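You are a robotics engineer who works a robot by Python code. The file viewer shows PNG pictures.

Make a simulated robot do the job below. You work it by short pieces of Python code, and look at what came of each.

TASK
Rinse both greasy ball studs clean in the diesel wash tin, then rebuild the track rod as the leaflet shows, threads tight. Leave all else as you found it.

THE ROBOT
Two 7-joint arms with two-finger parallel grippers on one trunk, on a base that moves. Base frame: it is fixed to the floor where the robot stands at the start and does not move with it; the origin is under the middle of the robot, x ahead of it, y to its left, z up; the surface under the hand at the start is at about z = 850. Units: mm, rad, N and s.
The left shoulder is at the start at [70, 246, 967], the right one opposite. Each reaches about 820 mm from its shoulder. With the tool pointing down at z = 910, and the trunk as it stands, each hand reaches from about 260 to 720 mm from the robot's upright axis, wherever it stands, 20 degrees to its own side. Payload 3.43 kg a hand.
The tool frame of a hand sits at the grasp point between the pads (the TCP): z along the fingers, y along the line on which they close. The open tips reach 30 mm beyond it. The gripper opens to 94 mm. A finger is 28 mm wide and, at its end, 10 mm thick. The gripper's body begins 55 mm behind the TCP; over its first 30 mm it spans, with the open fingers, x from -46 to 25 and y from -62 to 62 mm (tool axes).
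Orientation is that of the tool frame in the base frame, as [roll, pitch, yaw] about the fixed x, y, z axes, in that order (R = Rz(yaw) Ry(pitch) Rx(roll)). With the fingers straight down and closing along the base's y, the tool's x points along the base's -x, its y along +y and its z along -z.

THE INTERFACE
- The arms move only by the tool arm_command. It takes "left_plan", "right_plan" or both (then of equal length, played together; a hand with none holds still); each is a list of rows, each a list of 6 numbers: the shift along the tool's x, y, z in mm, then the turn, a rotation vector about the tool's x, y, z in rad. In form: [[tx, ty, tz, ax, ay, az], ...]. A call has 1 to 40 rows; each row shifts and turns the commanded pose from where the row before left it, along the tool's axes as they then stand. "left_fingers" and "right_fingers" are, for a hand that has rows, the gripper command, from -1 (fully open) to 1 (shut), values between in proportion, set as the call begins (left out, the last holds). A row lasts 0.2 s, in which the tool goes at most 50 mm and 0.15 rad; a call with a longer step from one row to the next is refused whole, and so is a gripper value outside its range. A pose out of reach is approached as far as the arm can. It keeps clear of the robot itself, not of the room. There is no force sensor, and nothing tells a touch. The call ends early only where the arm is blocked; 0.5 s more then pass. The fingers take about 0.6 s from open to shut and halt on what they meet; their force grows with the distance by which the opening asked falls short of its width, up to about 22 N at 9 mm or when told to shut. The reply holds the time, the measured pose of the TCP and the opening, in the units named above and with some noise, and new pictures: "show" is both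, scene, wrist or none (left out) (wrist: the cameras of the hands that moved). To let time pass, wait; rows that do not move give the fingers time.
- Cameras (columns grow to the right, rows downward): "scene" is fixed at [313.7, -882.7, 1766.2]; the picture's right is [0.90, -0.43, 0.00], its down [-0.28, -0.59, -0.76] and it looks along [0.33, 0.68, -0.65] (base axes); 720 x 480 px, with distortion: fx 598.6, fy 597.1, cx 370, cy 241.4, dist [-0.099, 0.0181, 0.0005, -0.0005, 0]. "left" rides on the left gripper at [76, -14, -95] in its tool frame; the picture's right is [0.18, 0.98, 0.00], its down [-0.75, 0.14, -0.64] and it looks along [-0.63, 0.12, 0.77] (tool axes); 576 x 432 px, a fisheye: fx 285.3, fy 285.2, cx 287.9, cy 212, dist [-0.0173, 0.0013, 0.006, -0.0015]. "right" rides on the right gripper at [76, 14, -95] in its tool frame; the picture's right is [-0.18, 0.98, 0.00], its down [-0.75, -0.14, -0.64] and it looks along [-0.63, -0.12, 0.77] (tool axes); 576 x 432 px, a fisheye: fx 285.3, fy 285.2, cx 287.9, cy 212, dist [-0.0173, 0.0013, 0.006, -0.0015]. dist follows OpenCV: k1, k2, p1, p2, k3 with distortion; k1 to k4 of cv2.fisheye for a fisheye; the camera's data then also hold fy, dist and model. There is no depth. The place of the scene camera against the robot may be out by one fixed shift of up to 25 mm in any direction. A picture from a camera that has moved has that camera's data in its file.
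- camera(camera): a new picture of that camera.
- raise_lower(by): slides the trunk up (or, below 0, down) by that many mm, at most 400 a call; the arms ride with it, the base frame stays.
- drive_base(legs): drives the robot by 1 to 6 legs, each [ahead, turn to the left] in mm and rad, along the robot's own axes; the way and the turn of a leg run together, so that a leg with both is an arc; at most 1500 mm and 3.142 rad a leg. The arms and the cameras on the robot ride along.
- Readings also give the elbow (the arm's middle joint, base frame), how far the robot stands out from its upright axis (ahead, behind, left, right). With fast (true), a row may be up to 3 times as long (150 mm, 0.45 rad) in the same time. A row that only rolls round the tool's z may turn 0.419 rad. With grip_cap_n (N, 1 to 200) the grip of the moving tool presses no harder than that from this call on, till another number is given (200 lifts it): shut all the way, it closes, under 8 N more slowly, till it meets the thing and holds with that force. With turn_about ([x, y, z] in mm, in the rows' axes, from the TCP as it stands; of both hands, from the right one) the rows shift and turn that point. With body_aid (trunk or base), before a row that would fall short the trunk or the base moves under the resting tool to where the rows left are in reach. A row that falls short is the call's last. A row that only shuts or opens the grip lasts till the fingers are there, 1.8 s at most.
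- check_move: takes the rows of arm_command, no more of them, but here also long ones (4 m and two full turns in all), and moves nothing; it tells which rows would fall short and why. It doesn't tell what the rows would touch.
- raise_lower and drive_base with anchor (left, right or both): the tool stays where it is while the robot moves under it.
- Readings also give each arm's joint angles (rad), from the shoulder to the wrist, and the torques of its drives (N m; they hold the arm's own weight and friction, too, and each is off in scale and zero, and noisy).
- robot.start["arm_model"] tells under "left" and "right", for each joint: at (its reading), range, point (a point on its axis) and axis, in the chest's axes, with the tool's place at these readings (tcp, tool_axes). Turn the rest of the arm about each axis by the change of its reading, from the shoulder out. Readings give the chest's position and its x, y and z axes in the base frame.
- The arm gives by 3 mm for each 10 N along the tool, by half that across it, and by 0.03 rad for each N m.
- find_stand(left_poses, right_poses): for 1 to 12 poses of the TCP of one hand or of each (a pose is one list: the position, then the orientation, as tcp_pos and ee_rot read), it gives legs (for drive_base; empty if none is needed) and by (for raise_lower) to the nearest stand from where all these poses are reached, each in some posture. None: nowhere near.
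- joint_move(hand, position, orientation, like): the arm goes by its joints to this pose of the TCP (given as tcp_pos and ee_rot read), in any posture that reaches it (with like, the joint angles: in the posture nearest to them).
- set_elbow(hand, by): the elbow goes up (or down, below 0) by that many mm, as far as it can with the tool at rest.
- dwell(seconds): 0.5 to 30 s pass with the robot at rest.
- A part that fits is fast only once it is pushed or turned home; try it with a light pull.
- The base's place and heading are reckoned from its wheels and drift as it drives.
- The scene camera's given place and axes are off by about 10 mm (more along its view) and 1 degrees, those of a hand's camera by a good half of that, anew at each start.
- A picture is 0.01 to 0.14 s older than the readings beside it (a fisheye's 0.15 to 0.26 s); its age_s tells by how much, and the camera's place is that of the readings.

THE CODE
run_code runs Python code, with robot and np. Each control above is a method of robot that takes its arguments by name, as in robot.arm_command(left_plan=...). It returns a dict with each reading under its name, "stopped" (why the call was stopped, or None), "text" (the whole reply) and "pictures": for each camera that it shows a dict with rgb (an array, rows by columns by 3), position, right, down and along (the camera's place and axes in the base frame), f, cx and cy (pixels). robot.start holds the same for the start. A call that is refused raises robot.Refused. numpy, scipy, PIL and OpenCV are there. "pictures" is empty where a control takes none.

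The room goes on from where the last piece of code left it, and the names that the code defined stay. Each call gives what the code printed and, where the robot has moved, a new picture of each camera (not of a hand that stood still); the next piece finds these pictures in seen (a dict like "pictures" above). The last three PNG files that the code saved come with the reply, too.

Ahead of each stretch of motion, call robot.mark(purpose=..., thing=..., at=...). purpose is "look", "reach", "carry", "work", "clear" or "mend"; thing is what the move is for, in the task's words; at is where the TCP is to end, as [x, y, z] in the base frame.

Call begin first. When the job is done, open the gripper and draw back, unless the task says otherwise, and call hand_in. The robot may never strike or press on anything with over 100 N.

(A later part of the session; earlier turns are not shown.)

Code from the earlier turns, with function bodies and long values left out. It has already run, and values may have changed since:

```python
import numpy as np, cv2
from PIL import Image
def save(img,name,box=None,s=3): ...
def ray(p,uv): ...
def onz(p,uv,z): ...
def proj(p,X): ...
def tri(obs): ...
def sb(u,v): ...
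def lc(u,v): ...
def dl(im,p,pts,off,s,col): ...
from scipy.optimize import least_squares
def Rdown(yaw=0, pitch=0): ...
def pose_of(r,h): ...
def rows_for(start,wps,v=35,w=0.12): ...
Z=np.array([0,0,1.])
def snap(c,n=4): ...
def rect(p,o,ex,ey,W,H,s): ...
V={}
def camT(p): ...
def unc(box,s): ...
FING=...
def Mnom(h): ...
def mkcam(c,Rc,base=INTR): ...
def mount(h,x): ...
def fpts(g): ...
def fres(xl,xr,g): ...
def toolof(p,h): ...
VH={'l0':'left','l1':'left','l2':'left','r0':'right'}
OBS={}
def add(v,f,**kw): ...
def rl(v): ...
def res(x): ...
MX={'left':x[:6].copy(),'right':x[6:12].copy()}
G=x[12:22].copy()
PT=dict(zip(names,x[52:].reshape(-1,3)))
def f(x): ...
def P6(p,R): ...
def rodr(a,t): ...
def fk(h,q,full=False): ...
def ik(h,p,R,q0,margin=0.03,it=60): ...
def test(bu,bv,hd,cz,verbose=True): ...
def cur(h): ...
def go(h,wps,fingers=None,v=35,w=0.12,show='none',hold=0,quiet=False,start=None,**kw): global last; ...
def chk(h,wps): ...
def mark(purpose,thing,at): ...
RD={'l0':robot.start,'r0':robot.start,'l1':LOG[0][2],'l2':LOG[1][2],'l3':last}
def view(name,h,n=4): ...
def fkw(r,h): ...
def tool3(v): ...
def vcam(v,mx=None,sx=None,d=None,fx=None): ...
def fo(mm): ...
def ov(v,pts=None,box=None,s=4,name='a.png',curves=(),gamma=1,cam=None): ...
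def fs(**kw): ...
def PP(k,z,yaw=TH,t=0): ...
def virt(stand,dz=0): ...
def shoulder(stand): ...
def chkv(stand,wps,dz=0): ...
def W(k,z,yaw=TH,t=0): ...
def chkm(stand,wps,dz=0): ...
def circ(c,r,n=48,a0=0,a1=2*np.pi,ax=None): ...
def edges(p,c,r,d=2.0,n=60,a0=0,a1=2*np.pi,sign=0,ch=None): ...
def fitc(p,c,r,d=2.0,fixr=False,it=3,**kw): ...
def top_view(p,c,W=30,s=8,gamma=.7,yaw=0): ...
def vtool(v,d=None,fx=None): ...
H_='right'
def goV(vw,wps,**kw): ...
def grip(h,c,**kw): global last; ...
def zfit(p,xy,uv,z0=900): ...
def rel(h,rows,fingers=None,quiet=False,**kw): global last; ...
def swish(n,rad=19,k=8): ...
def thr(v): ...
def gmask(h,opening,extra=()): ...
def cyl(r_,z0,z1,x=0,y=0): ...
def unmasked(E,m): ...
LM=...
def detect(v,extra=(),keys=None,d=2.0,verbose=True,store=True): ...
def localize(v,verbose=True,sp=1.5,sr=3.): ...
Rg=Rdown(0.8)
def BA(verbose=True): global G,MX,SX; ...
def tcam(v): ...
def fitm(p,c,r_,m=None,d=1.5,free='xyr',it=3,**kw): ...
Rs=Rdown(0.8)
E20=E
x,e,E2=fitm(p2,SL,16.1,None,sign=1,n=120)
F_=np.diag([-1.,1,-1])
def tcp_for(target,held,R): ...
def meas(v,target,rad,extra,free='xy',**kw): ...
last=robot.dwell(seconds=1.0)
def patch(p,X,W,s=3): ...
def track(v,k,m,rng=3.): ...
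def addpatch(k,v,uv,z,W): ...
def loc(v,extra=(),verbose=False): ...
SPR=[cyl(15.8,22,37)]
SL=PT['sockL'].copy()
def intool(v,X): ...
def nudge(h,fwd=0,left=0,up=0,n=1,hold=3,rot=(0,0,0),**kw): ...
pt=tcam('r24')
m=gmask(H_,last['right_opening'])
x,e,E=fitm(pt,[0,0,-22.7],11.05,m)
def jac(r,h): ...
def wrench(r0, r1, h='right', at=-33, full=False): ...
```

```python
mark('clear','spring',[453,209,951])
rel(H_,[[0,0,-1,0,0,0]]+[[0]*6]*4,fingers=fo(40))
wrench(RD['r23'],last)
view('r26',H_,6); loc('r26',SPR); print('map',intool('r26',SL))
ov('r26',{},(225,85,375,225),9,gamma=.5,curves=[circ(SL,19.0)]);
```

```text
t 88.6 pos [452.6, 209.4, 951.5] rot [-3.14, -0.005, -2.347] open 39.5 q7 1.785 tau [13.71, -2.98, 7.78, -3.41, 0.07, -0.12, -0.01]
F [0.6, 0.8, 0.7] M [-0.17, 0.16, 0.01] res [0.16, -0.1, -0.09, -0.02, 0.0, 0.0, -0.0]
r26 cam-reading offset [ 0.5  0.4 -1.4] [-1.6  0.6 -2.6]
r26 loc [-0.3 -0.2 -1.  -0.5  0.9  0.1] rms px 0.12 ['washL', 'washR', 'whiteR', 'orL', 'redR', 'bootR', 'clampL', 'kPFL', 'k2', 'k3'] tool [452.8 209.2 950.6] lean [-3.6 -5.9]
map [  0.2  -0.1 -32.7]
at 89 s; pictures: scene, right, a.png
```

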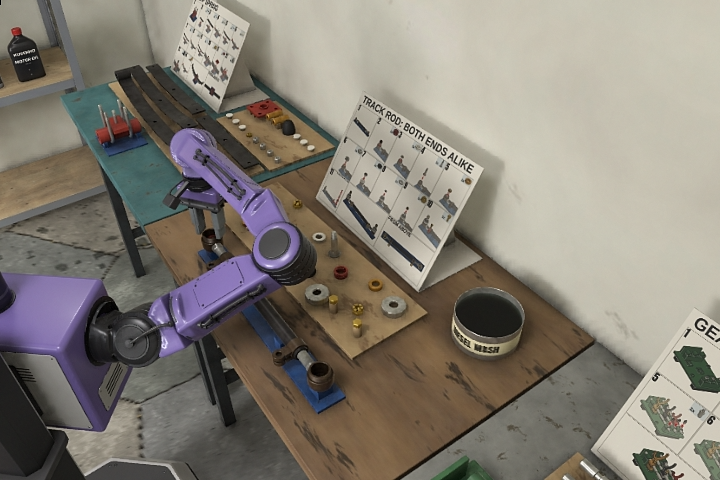

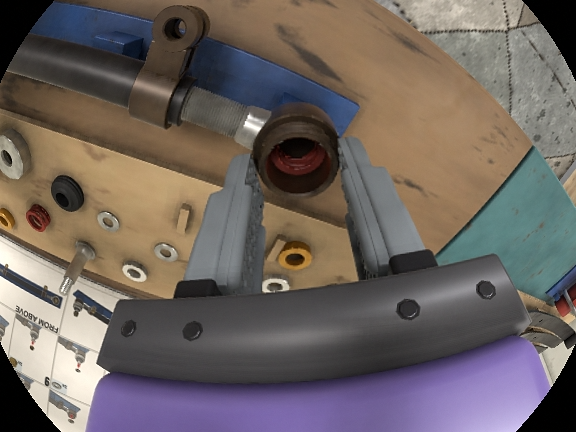

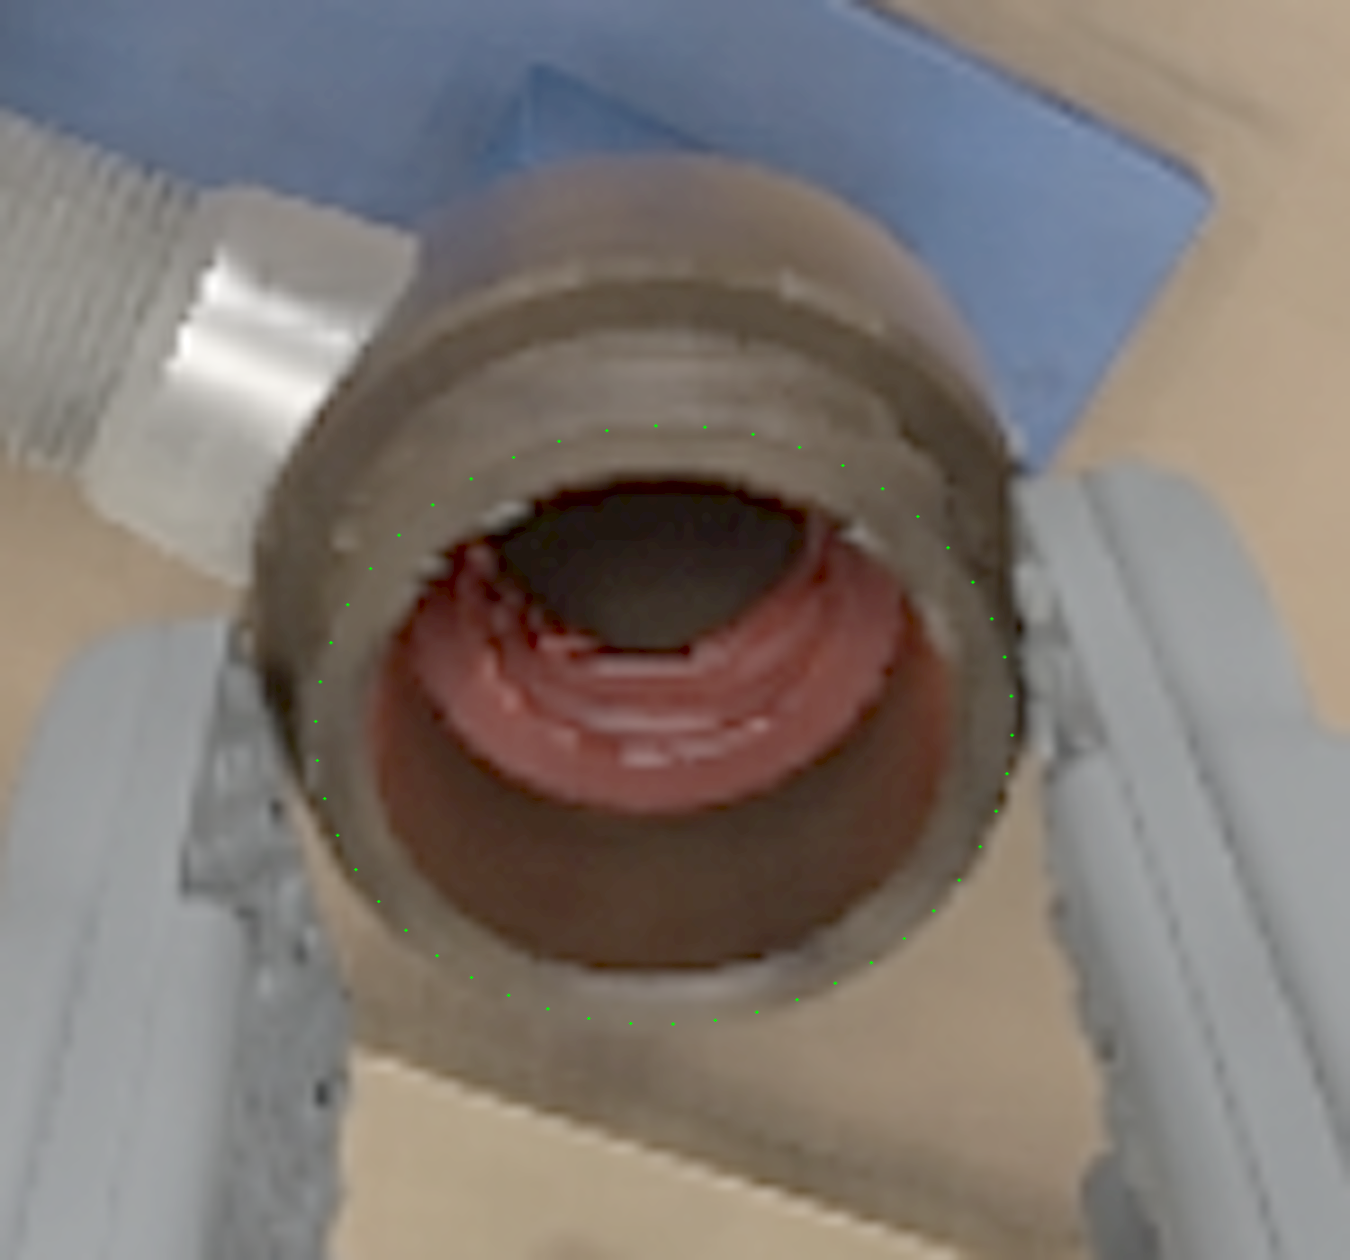

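```python
pt=tcam('r26')
cor={93.8:(FING['right']['tAn'],FING['right']['tBn']),10.6:(unc((240,90),10)(405,588),unc((240,90),10)(672,540)),39.9:(unc((150,20),5)(503,672),unc((150,20),5)(945,597)),29.6:(unc((225,85),9)(328,594),unc((225,85),9)(920,497)),39.5:(unc((225,85),9)(226,620),unc((225,85),9)(1015,480))}
np.set_printoptions(precision=2)
for o,(a,b) in sorted(cor.items()):
    A,B=onz(pt,a,-28.5),onz(pt,b,-28.5); print(o,A,B,'gap',B[1]-A[1])
p=vcam('r26'); m=gmask(H_,39.5)
x,e,E26=fitm(p,SL,16.07,m,sign=1,n=120); print(x,e,len(E26))
OBS[('r26','sockL')]=proj(p,x[:3])
vs=[('r20',E20),('r2',E2),('r26',E26)]
s=least_squares(lambda w:np.concatenate([np.linalg.norm(onz(vcam(q),E,w[2])[:,:2]-w[:2],axis=1)-w[3] for q,E in vs]),np.r_[SL,16.1],loss='cauchy',f_scale=.2); print('joint',s.x,np.median(np.abs(s.fun)))
f_=unc((225,85),9); t,R=vtool('r26')
print('spring top',zfit(p,SL[:2]-15.4*R[:2,0],f_(660,812)),'spring bottom inner',zfit(p,SL[:2]-11*R[:2,0],f_(650,655)))
np.set_printoptions(precision=1)
```

```text
10.6 [-13.81  -6.4  -28.5 ] [-14.01   5.85 -28.5 ] gap 12.255727229000446
29.6 [-14.4  -15.14 -28.5 ] [-14.39  15.02 -28.5 ] gap 30.156610754359953
39.5 [-14.01 -20.61 -28.5 ] [-14.58  19.86 -28.5 ] gap 40.47314419201878
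39.9 [-13.67 -20.44 -28.5 ] [-13.94  20.38 -28.5 ] gap 40.82302757096988
93.8 [-14.07 -46.8  -28.5 ] [-14.25  46.53 -28.5 ] gap 93.33478544839284
[452.75 208.7  917.92  15.99] 0.17872471027962966 112
joint [452.73 208.85 917.74  16.03] 0.15339939007028747
spring top (np.float64(900.4130613800247), array([ 3.89, -0.33])) spring bottom inner (np.float64(887.6587992551218), array([ 2.89, -0.24]))
at 89 s; pictures: none, as the robot has not moved
```

```python
GAPD=1.0
cor[14.3]=(unc((240,90),10)(372,590),unc((240,90),10)(715,512))
cor[45.6]=(unc((180,40),6)(388,688),unc((180,40),6)(988,588))
def fpts(g):
    w,bx,bz,y1,y2,cx_,cy_,cz,dz,zt=g; o={}
    for s,n in [(-1,'A'),(1,'B')]:
        o['t'+n+'n']=(w,s*(46.9+GAPD),zt); o['t'+n+'f']=(-w,s*(46.9+GAPD),zt)
        o['b1'+n]=(bx,s*y1,bz); o['b2'+n]=(bx,s*y2,bz); o['c'+n]=(cx_,s*cy_,cz); o['d'+n]=(cx_,s*cy_,dz)
    return o
def fres(xl,xr,g):
    o=fpts(g); res=[]
    for h,x in [('left',xl),('right',xr)]:
        p=mkcam(*mount(h,x)); ks=list(FING[h])
        e=proj(p,[o[k] for k in ks])-np.array([FING[h][k] for k in ks])
        res+=list((e/np.array([0.35 if k[0]=='b' else 0.8 for k in ks])[:,None]).ravel())
        res+=list(x[:3]/4)+list(x[3:]/8)
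    oo=[a for a in cor if a!=93.8]
    res+=list(((proj(p,[(g[0],s*(a/2+GAPD),g[9]) for a in oo for s in (-1,1)])-np.array([q for a in oo for q in cor[a]]))/.7).ravel())
    res+=[(g[0]-14)/1.0,(g[9]-30)/1.0]
    return np.array(res)
for GAPD in [0,.4,.7,1.0,1.3]:
    s=least_squares(lambda x:fres(x[:6],x[6:12],x[12:]),np.r_[MX['left'],MX['right'],G]); print(GAPD,round(s.cost,1),s.x[6:12],s.x[12:],'tip-cam dz',s.x[21]+95-s.x[8])
```

```text
0 41.2 [-5.  -6.9  9.1 -6.9 -0.4  0.6] [ 13.7  23.7 -61.4  38.5  21.1  23.4  45.8 -53.2 -71.4  29.5] tip-cam dz 115.39500371557506
0.4 28.0 [-4.3 -6.8  7.8 -7.1  0.5  0.4] [ 13.8  24.  -62.4  38.8  21.3  23.7  46.2 -54.1 -72.5  29.7] tip-cam dz 116.84157464529945
0.7 23.1 [-3.8 -6.8  6.9 -7.3  1.1  0.2] [ 13.9  24.3 -63.2  39.   21.4  24.   46.5 -54.9 -73.3  29.8] tip-cam dz 117.93521848511539
1.0 22.4 [-3.2 -6.8  5.9 -7.5  1.7  0.1] [ 14.   24.6 -64.   39.3  21.5  24.3  46.8 -55.6 -74.2  29.9] tip-cam dz 119.03602568487148
1.3 25.6 [-2.6 -6.7  4.9 -7.7  2.4 -0.1] [ 14.1  24.9 -64.8  39.5  21.6  24.6  47.  -56.3 -75.   30. ] tip-cam dz 120.14364740818445
at 89 s; pictures: none, as the robot has not moved
```

```python
GAPD=0.9
for k in ['sockL']: OBS[('r26',k)]=OBS[('r26',k)]
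s=least_squares(lambda x:fres(x[:6],x[6:12],x[12:]),np.r_[MX['left'],MX['right'],G]); MX={'left':s.x[:6].copy(),'right':s.x[6:12].copy()}; G=s.x[12:].copy()
BA(False); BA(True)
TIPZ=G[9]
for v in ['r4','r5','r13','r19','r24','r25','r26']: print(v,vtool(v)[0],'tips',vtool(v)[0][2]-TIPZ)
```

```text
l1 rms 0.12 [] [-0.3  0.4 -0.2  1.1  1.6 -3. ]
l2 rms 0.07 [] [-0.3  0.1  0.3 -0.1 -0.1  0.5]
r0 rms 0.29 [] [ 0.8 -0.8  1.1  0.6 -1.9 -0.5]
s1 rms 0.24 [] 
l0 rms 0.39 [('bootL', [0.2, -0.9]), ('bootR', [-0.3, 1.4])] [-0.1  0.2 -0.1 -1.3 -0.  -0.5]
l4 rms 0.27 [] [ 0.2 -0.   0.1  1.9 -1.   1. ]
r1 rms 0.31 [] [-0.2  0.   0.2  0.5 -0.7 -0.4]
s2 rms 0.44 [('cFR', [0.4, -1.2]), ('sockR', [-0.6, -0.9])] 
r2 rms 0.33 [('krib', [-1.1, 0.1]), ('redL', [0.6, 1.2])] [ 0.2  0.1 -0.8  0.4 -0.4  0.6]
r3 rms 0.12 [] [ 0.2  0.   0.6 -1.4  1.   0.2]
r4 rms 0.15 [] [-0.2  0.1  0.2  1.3 -0.5 -0.3]
r5 rms 0.17 [] [-0.4 -0.4 -0.3  0.2 -1.   0.7]
r11 rms 0.07 [] [ 0.2 -1.8  3.3 -1.   0.6  1.6]
r12 rms 0.03 [] [-0.  -0.6 -0.8 -0.9 -0.4  0.1]
r13 rms 0.07 [] [-0.   0.1 -0.1 -0.1 -0.6 -0.7]
r17 rms 0.06 [] [-0.3 -0.1 -0.3 -0.6 -0.5  0.7]
r18 rms 0.07 [] [-0.3 -0.1 -0.1  0.1  0.4 -0.8]
r19 rms 0.01 [] [ 0.   0.  -0.2  0.  -0.  -0.3]
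r20 rms 0.10 [] [ 0.3  0.8  0.8  3.3 -3.9  0.2]
r21 rms 0.08 [] [ 0.2 -0.   1.5 -1.5 -0.3  0. ]
r22 rms 0.10 [] [ 0.7  0.5 -0.3 -1.5  0.3  0. ]
r23 rms 0.07 [] [ 0.1  0.3  0.1  0.  -0.8 -0.6]
r24 rms 0.08 [] [-0.2  0.3 -1.2 -0.4  1.   0.3]
r25 rms 0.10 [] [-0.1  0.3 -1.2 -0.8  1.5  0.3]
r26 rms 0.07 [] [-0.2 -0.2 -0.5 -0.2  0.9  0.1]
{'left': array([ 6.9, -4.1, -4.1,  2. , -0.7, -5.8]), 'right': array([-3.2, -6.8,  6.3, -7.4, -0.4, -0.6])} [ 14.   24.9 -63.8  39.   21.4  24.4  46.6 -55.4 -73.9  29.8] [ -7.4  13.2   2.6   4.3 -13.2 -11.5] {0: array([-0.6, -2.4, -4. ]), 1: array([ 1.4, -2.1, -2.6])}
{'boltL': [626.4, -74.8, 895.2], 'boltR': [642.7, -154.1, 895.2], 'bootL': [589.4, 360.0, 872.0], 'bootR': [619.8, 58.9, 872.0], 'cBL': [681.4, 423.3, 857.0], 'cBR': [800.0, -162.8, 856.9], 'cFL': [491.2, 385.6, 856.9], 'cFR': [608.9, -202.5, 856.9], 'capL': [610.8, -21.8, 872.6], 'capR': [739.5, -125.0, 872.6], 'clampL': [427.5, 120.9, 906.8], 'clampR': [475.3, -172.0, 906.8], 'k1': [443.1, 315.5, 848.8], 'k2': [407.2, 168.4, 848.8], 'k3': [410.7, 210.3, 848.8], 'k4': [361.2, 234.1, 848.8], 'kPFL': [418.7, 236.6, 854.8], 'krib': [577.3, 178.5, 861.9], 'lfL': [752.9, 326.2, 847.0], 'lfR': [816.6, -98.9, 853.7], 'nutL': [690.1, 297.1, 869.7], 'nutR': [669.9, -98.1, 869.8], 'orL': [555.9, 282.4, 867.9], 'orR': [735.5, -48.6, 867.7], 'pBL': [475.4, 247.3, 854.8], 'pBR': [560.4, -275.9, 854.8], 'pFL': [417.4, 238.2, 854.9], 'pFR': [501.9, -286.4, 854.8], 'redL': [657.5, 345.4, 870.7], 'redR': [683.3, 18.9, 870.8], 'sockL': [451.9, 208.0, 919.7], 'sockR': [524.3, -244.7, 919.7], 'stud1': [564.1, 211.4, 922.2], 'stud2': [691.1, 222.4, 922.2], 'washL': [632.4, 177.6, 860.4], 'washR': [629.8, 110.1, 860.4], 'whiteL': [607.0, 293.5, 864.5], 'whiteR': [688.5, 154.6, 864.5]}
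r4 [565.  212.6 935. ] tips 905.2575378033273
r5 [565.  212.9 937. ] tips 907.1969443821314
r13 [692.  223.5 937.9] tips 908.1378598216463
r19 [659.  346.5 892.7] tips 862.9104715183582
r24 [452.8 208.8 952. ] tips 922.1985154192005
r25 [452.8 208.8 951.9] tips 922.1838093833261
r26 [452.9 209.2 951. ] tips 921.2800438830884
at 89 s; pictures: none, as the robot has not moved
```

```python
BZ=856.95; SL=PT['sockL'].copy(); TIPZ=29.8
NV=[26]
def nv(extra=(),verbose=False,n=5):
    NV[0]+=1; v='r%d'%NV[0]; V[v]=snap(H_,n); VH[v]=H_; RD[v]=last; loc(v,extra,verbose); return v
t,R=vtool('r26'); W_=PT['whiteL']
mark('reach','white seat',np.r_[W_[:2],890])
wps=[(t+Z*14,R,14),(np.array([560,275,962.]),Rg),(np.r_[W_[:2]-[4,3],935],Rg),(np.r_[W_[:2],908],Rg,14)]
print(chk(H_,wps))
r=goV('r26',wps,fingers=fo(42),v=35,hold=3)
v=nv(verbose=True); print(intool(v,W_))
ov(v,{},(200,70,400,240),7,gamma=.8,curves=[circ(W_,15.4),circ(W_,8.1),circ(np.r_[W_[:2],BZ],15.4)]);
```

```text
every row is in reach
right t 91.1 pos [606.4 292.3 907.7] err [-0.6 -1.2 -0.3] roterr [ 1.1  4.  -3.4] open 42.0 q [2.185, 0.899, 1.052, 1.382, -0.55, -1.99, 1.29]
washL d [ 0.  -0.1] r [6.42, 12.64] e 0.11 120 
whiteL d [0.1 0. ] r [8.24, 15.38] e 0.16 117 
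whiteR d [-0.1  0.1] r [8.04, 15.43] e 0.15 111 
orL d [-0. -0.] r [8.93] e 0.02 60 
r27 loc [-0.2 -0.  -0.8 -0.4 -0.4 -1.3] rms px 0.07 ['washL', 'whiteL', 'whiteR', 'orL'] tool [606.  292.9 907.7] lean [-2.4 -0.5]
[  1.2  -0.3 -43.1]
at 91 s; pictures: scene, right, a.png
```

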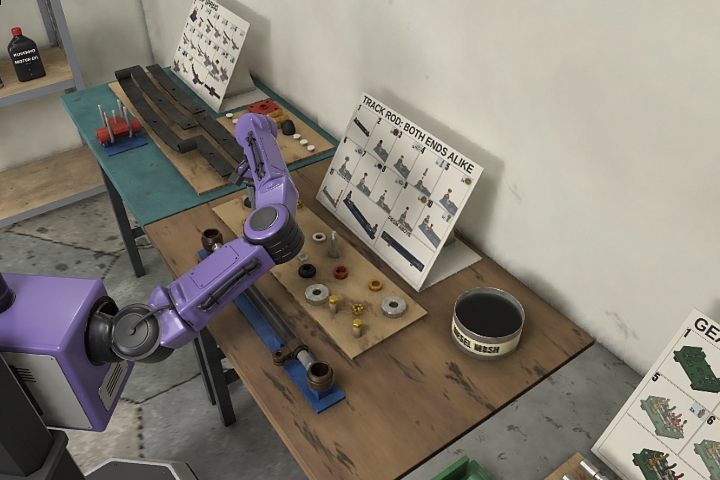

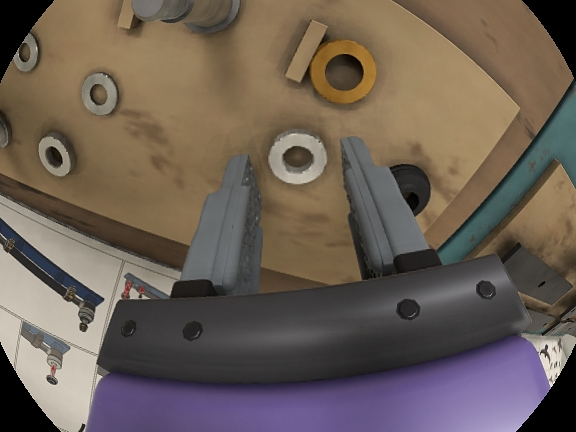

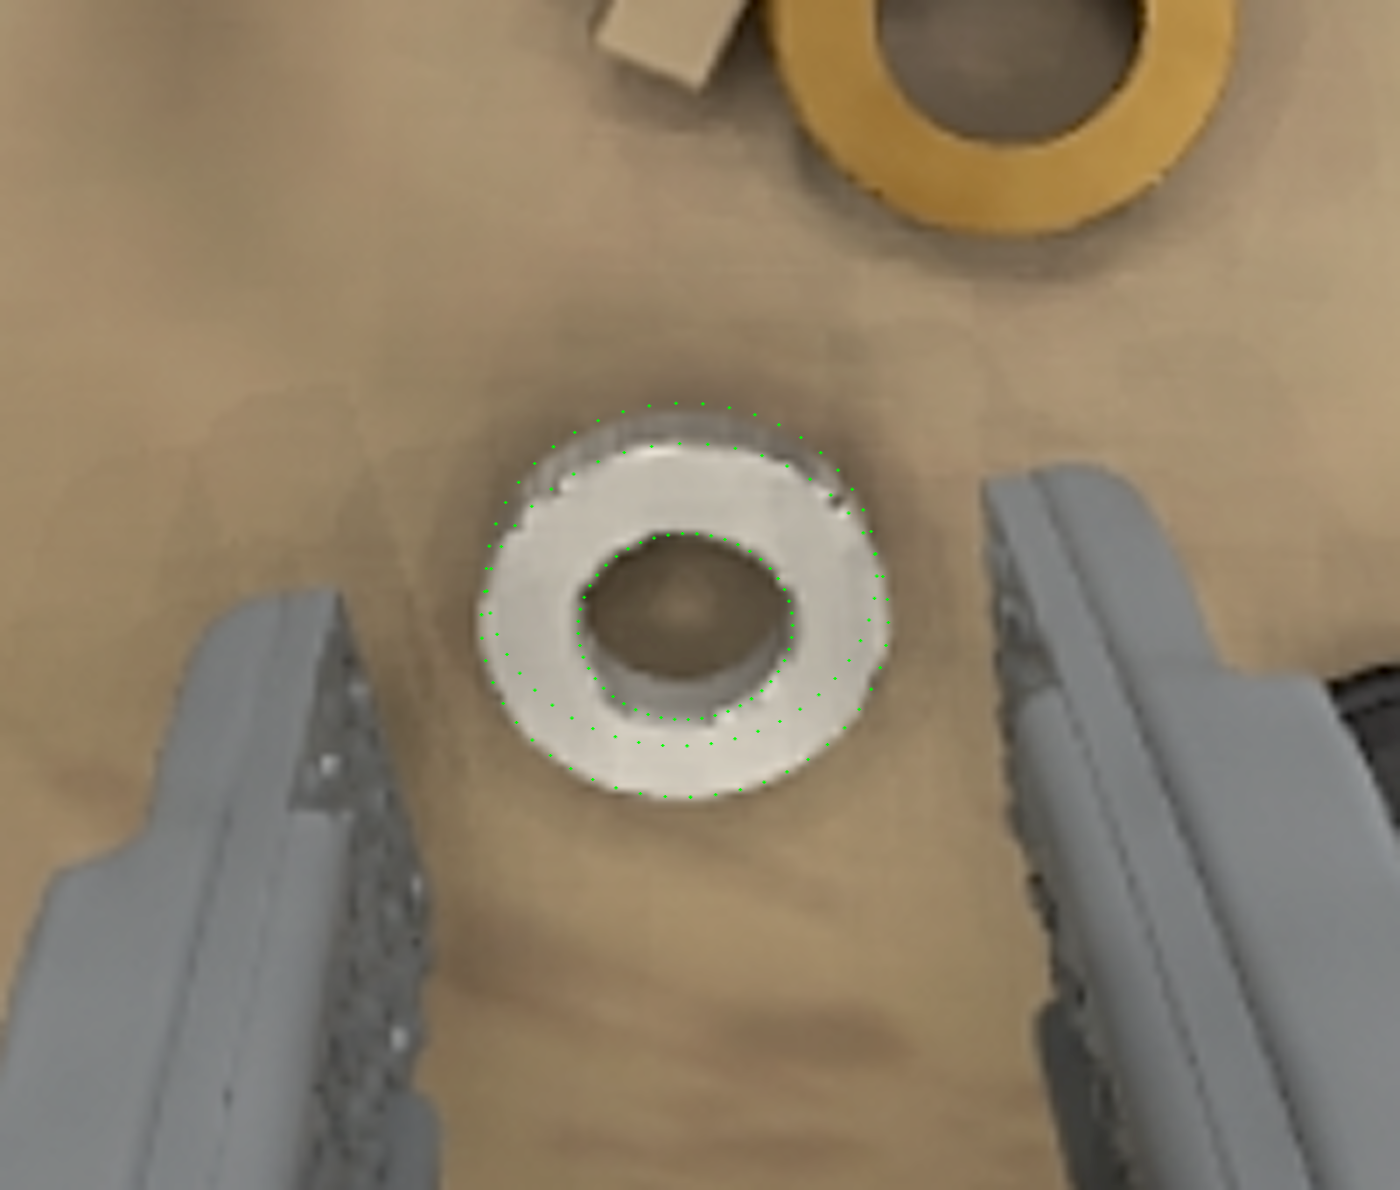

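```python
print('elbow',last['right_elbow'])
r0_=last
goV(v,[(np.r_[W_[:2],890.3],Rg)],v=9,hold=3)
wrench(r0_,last)
v=nv(); print(intool(v,W_))
```

```text
elbow [532.7, -33.3, 1073.1]
right t 92.2 pos [607.6 294.7 889.3] err [ 0.6  1.2 -1. ] roterr [-0.4  3.9  2.6] open 42.0 q [2.138, 0.913, 1.077, 1.395, -0.593, -1.96, 1.274]
F [0.5, 0.4, -0.5] M [-0.08, -0.11, -0.01] res [-0.06, 0.03, 0.05, 0.01, -0.0, -0.0, 0.0]
r28 loc [-0.8 -0.   0.7  0.6 -0.6 -0.8] rms px 0.11 ['washL', 'whiteL', 'whiteR', 'orL'] tool [606.9 294.4 890.6] lean [-3.  -0.4]
[ -0.6  -0.7 -26.1]
at 92 s; pictures: scene, right
```

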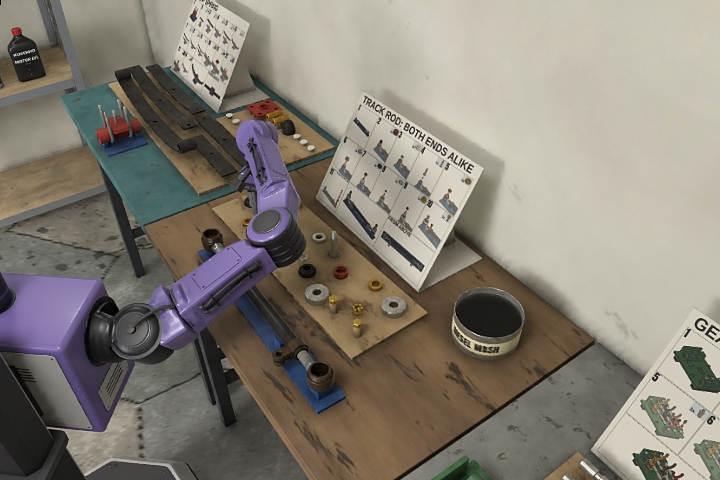

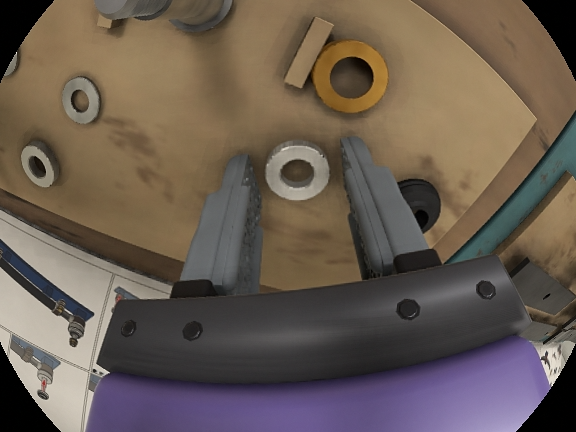

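```python
def grip(h,c,hold=0,**kw):
    global last
    last=robot.arm_command(**{h+'_plan':[[0.]*6]*(1+hold),h+'_fingers':float(c)},**kw); print('open',last[h+'_opening'],last[h+'_tcp_pos'],last['stopped']); return last
def held(v,zt,rads,c0=(0,0),d=1.5,extra=(),show=True):
    pt=tcam(v); m=gmask(H_,RD[v][H_+'_opening'],extra); out=[]
    for r_ in rads:
        x,e,E=fitm(pt,[c0[0],c0[1],zt],r_,m,d=d); print(' held',np.round(x,2).tolist(),'e %.2f'%e,len(E)); out.append(x)
    return np.mean([x[:2] for x in out],0)
grip(H_,1)
del LM['whiteL']; RING=[cyl(15.8,25,34)]
v=nv(RING); ZT=intool(v,W_)[2]; HELD=held(v,ZT,[8.2,15.4]); ZB=ZT-7.3
assert last['right_opening']>28
t,R=vtool(v)
pz=tcp_for(SL+Z*9,[HELD[0],HELD[1],ZB],Rs)
wps=[(t+Z*22,R,12),(t+np.array([-15,-3,72]),R),(np.array([510,250,985.]),Rs),(pz+Z*14,Rs),(pz,Rs,10)]
print(chk(H_,wps)); mark('carry','white seat',pz-Z*12)
goV(v,wps,v=35,hold=3)
v=nv(RING); print('socket',intool(v,SL),'bottom',ZB); HELD=held(v,ZT,[8.2,15.4],HELD)
ov(v,{},(225,85,375,225),9,gamma=.55,curves=[circ(SL,19.0),circ(SL,16.0)]);
```

```text
open 29.2 [607.6, 294.7, 889.4] None
r29 loc [-0.7 -0.3 -0.5 -0.  -0.3 -0. ] rms px 0.07 ['washL', 'whiteR', 'orL'] tool [606.8 294.4 889.9] lean [0.1 2.3]
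 held [-1.01, -0.02, -25.38, 7.99] e 0.10 59
 held [-0.8, -0.06, -25.38, 15.35] e 0.09 35
every row is in reach
right t 95.9 pos [453.4 209.1 962.8] err [0.9 0.4 1.4] roterr [-3.2 -0.5  4.6] open 29.2 q [2.559, 1.084, 1.016, 2.0, -0.316, -2.126, 1.791]
r30 loc [ 0.5  0.3 -0.  -1.2  1.3 -0.7] rms px 0.30 ['washL', 'washR', 'whiteR', 'orL', 'orR', 'bootR', 'clampL', 'kPFL', 'k2', 'k3', 'k4', 'krib'] tool [453.8 209.9 963.1] lean [-0.6 -3.1]
socket [ -2.6   0.1 -43.3] bottom -32.67910143685459
 held [-0.98, -0.19, -25.38, 7.95] e 0.10 60
 held [-0.33, -0.06, -25.38, 14.97] e 0.11 33
at 96 s; pictures: scene, right, a.png
```

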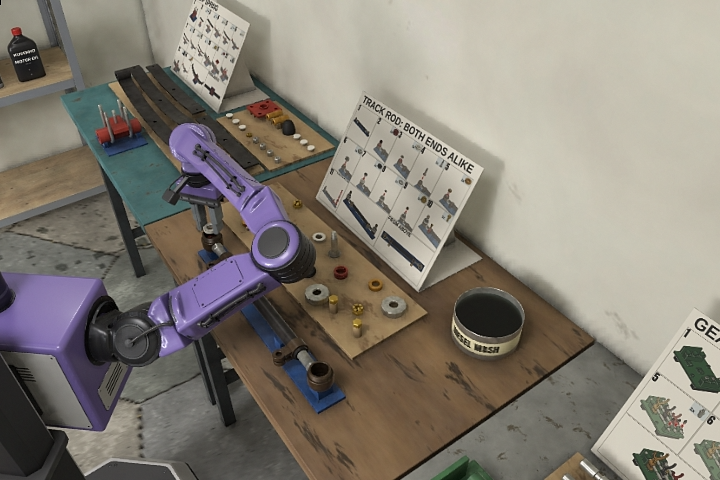

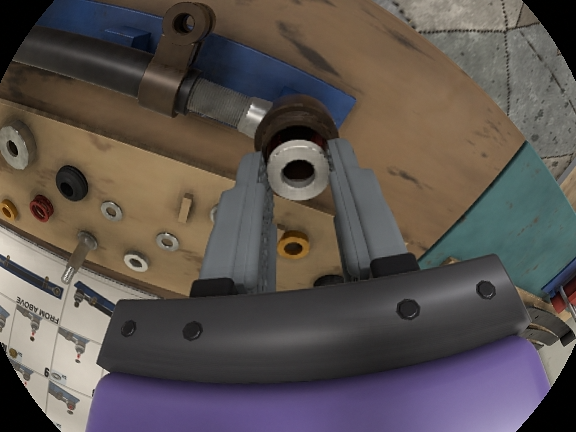

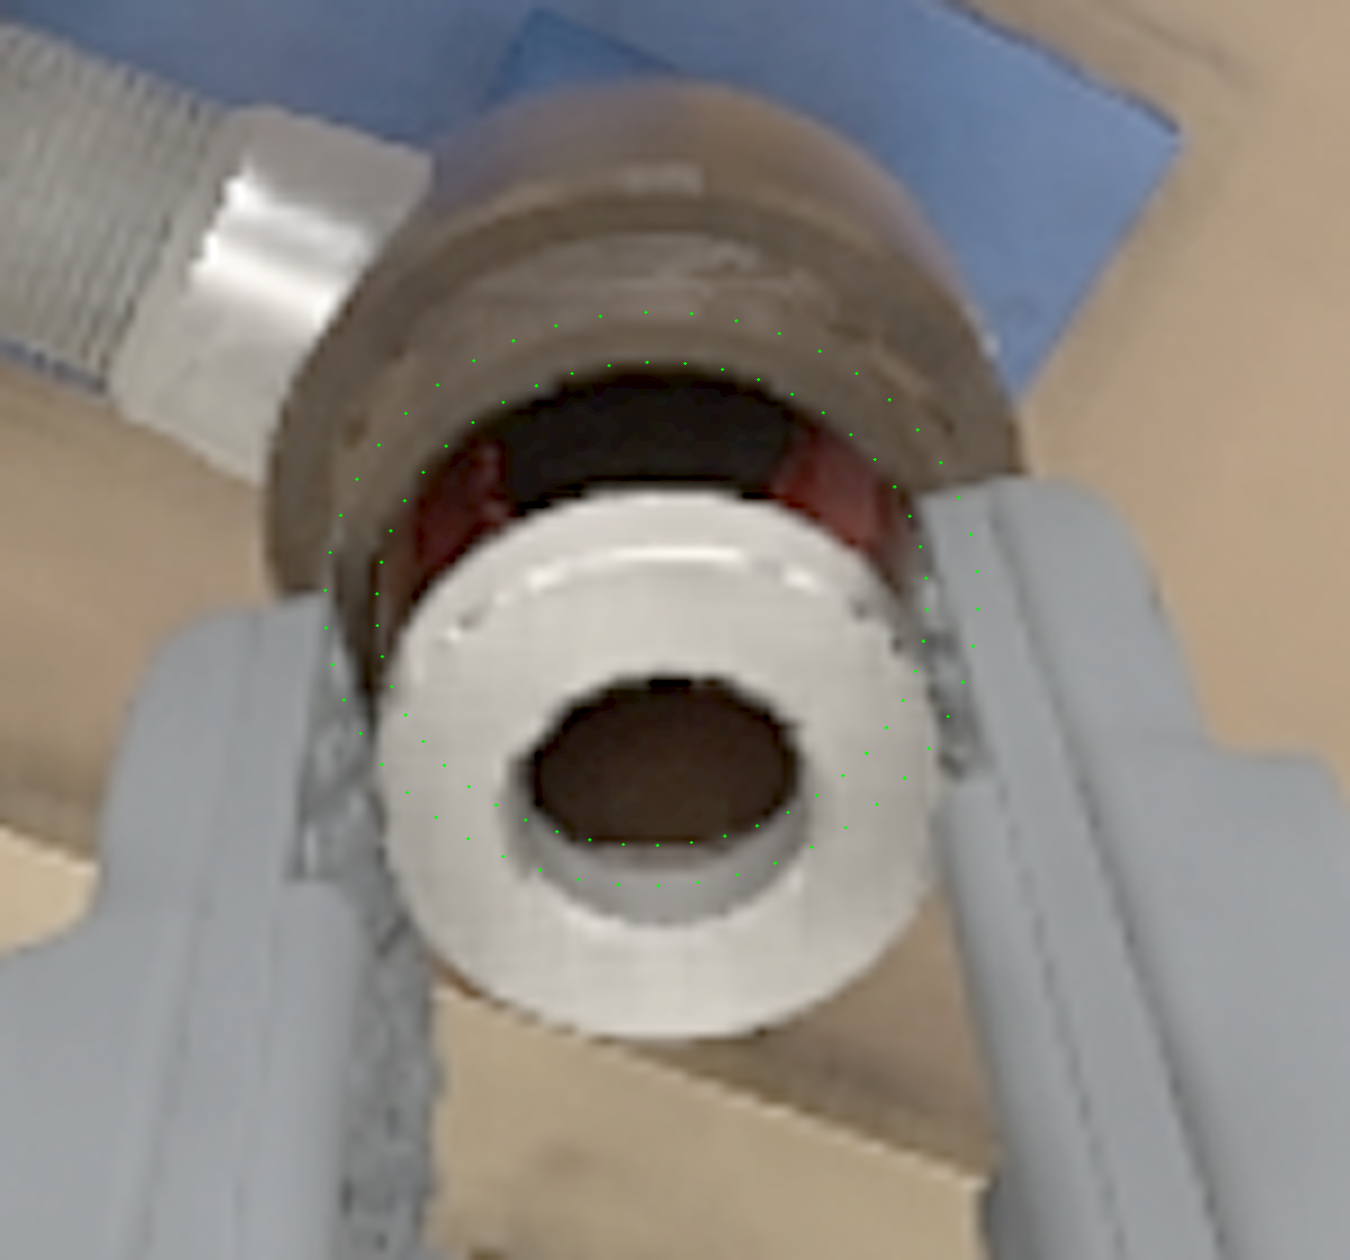

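```python
HELD=np.array([-.75,-.1]); ZB=-33.0
def step(v,target,gap,extra,n=2,show=True,box=(225,85,375,225),curves=None,gain=1.):
    q=intool(v,target); r0=last
    nudge(H_,gain*(q[0]-HELD[0]),gain*(q[1]-HELD[1]),q[2]-ZB+gap,n=n,quiet=True)
    w=wrench(r0,last,at=ZB)
    v=nv(extra); q=intool(v,target); print('  offset fwd,left',np.round(q[:2]-HELD,2).tolist(),'gap %.1f'%(ZB-q[2]))
    if show: ov(v,{},box,9,gamma=.55,curves=curves or [])
    return v,q[:2]-HELD,ZB-q[2],w
v,off,gap,w=step(v,SL,1.3,RING,curves=[circ(SL,19.0),circ(SL,16.0)])
```

```text
F [-0.2, -1.0, 0.0] M [0.19, -0.04, 0.02] res [-0.04, 0.05, 0.02, 0.01, -0.0, 0.0, -0.0]
r31 loc [ 0.2  0.4 -0.1 -1.   1.3  0.8] rms px 0.15 ['washL', 'washR', 'whiteR', 'orL', 'redR', 'bootR', 'clampL', 'kPFL', 'k2', 'k3', 'krib'] tool [452.6 207.3 953.3] lean [-0.  -2.9]
  offset fwd,left [0.8, 1.22] gap 0.5
at 97 s; pictures: scene, right, a.png
```

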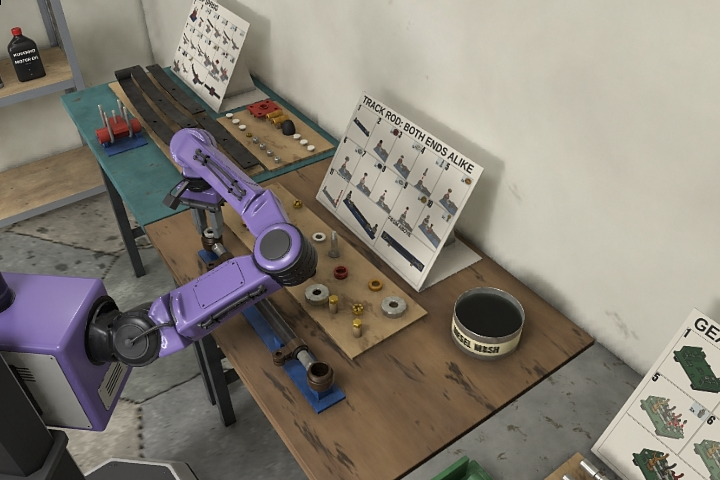

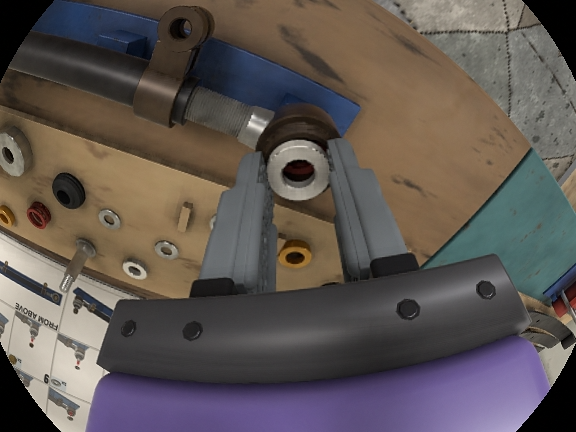

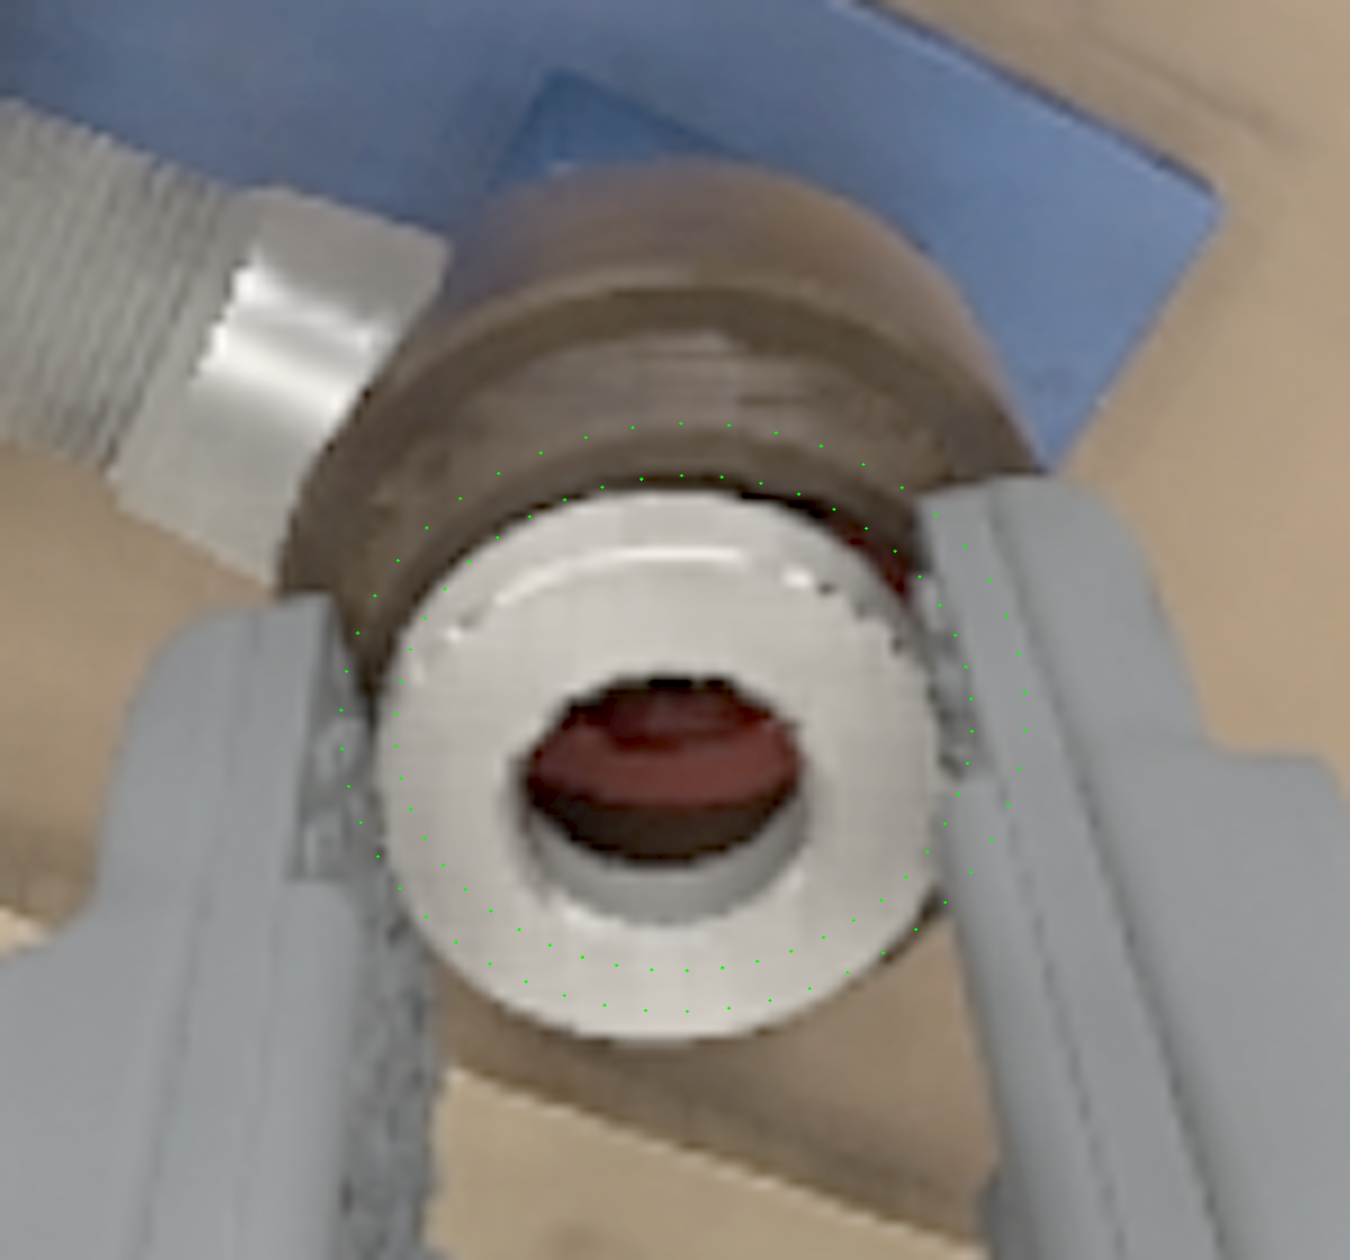

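```python
rfree=last
rel(H_,[[-0.5,1.2,0,0,0,0],[0]*6,[0,0,1.2,0,0,0],[0,0,1.2,0,0,0]]+[[0]*6]*3)
wrench(rfree,last)
v=nv(RING); q=intool(v,SL); print(q[:2]-HELD,'gap',ZB-q[2]); held(v,ZT,[8.2],HELD)
ov(v,{},(225,85,375,225),9,gamma=.55,curves=[circ(SL,19.0),circ(SL,16.0)]);
```

```text
t 98.5 pos [453.0, 209.0, 951.8] rot [-3.141, 0.0, -2.337] open 29.2 q7 1.782 tau [11.94, -3.24, 6.33, -2.2, 0.22, 0.08, 0.0]
F [1.4, -0.9, 5.9] M [0.0, 0.27, 0.0] res [-0.04, -0.02, 0.01, -0.02, 0.0, -0.0, 0.0]
r32 loc [-0.2  0.4  0.2 -1.   0.2  0.1] rms px 0.07 ['washL', 'whiteR', 'orL', 'bootR', 'clampL', 'kPFL', 'k2', 'k3', 'krib'] tool [452.1 208.7 951.9] lean [-0.8 -0.5]
[ 0.1 -0.2] gap -0.8265708730977934
 held [-0.97, -0.14, -25.38, 7.95] e 0.10 59
at 99 s; pictures: scene, a.png
```

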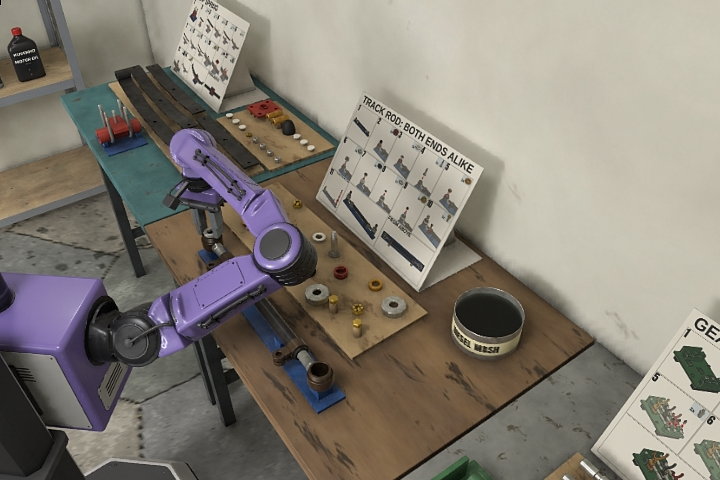

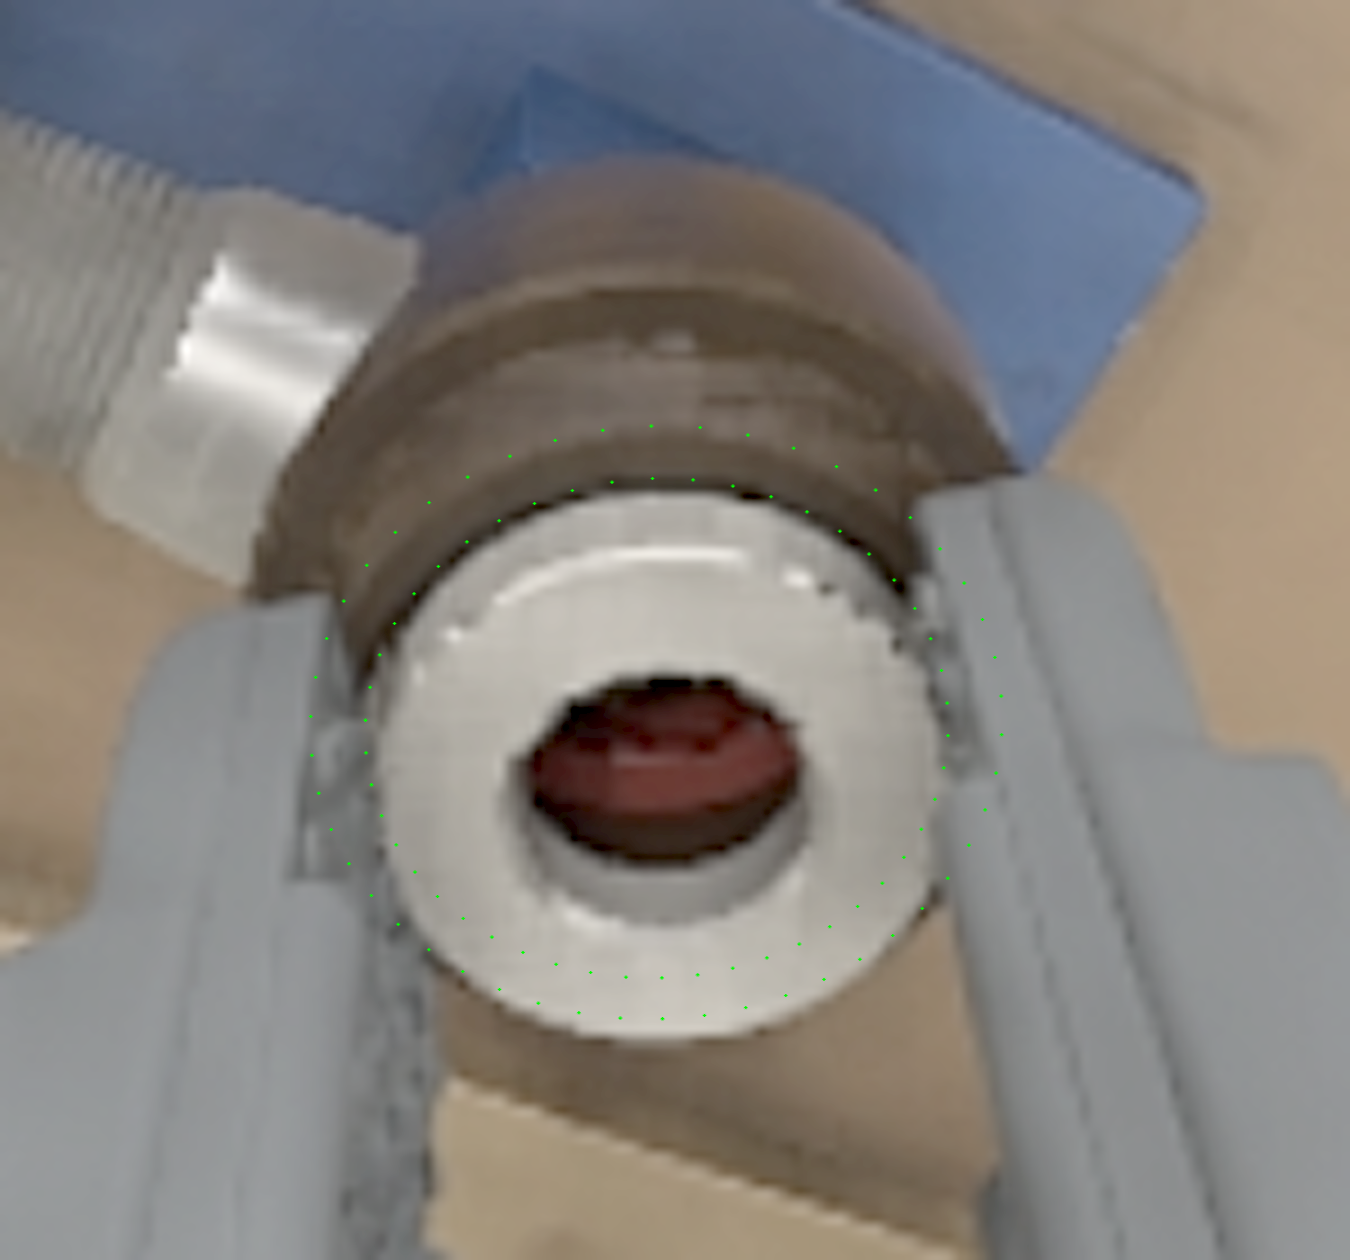

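```python
mark('clear','white seat',[452,209,952])
rel(H_,[[0,0,-0.5,0,0,0]]+[[0]*6]*4,fingers=fo(36))
v=nv(RING); 
ov(v,{},(225,85,375,225),9,gamma=.6,curves=[circ(SL,19.0),circ(SL-Z*10.5,15.4)]);
```

```text
t 100.1 pos [451.7, 207.8, 951.0] rot [-3.141, 0.0, -2.337] open 39.6 q7 1.782 tau [14.09, -3.09, 8.09, -3.39, -0.04, -0.05, -0.01]
r33 loc [ 0.4  0.1 -0.3  0.1  1.1 -1.1] rms px 0.09 ['washL', 'washR', 'whiteR', 'orL', 'bootR', 'clampL', 'kPFL', 'k2', 'k3'] tool [452.  208.3 950.5] lean [-1.6 -0.7]
at 100 s; pictures: scene, right, a.png
```

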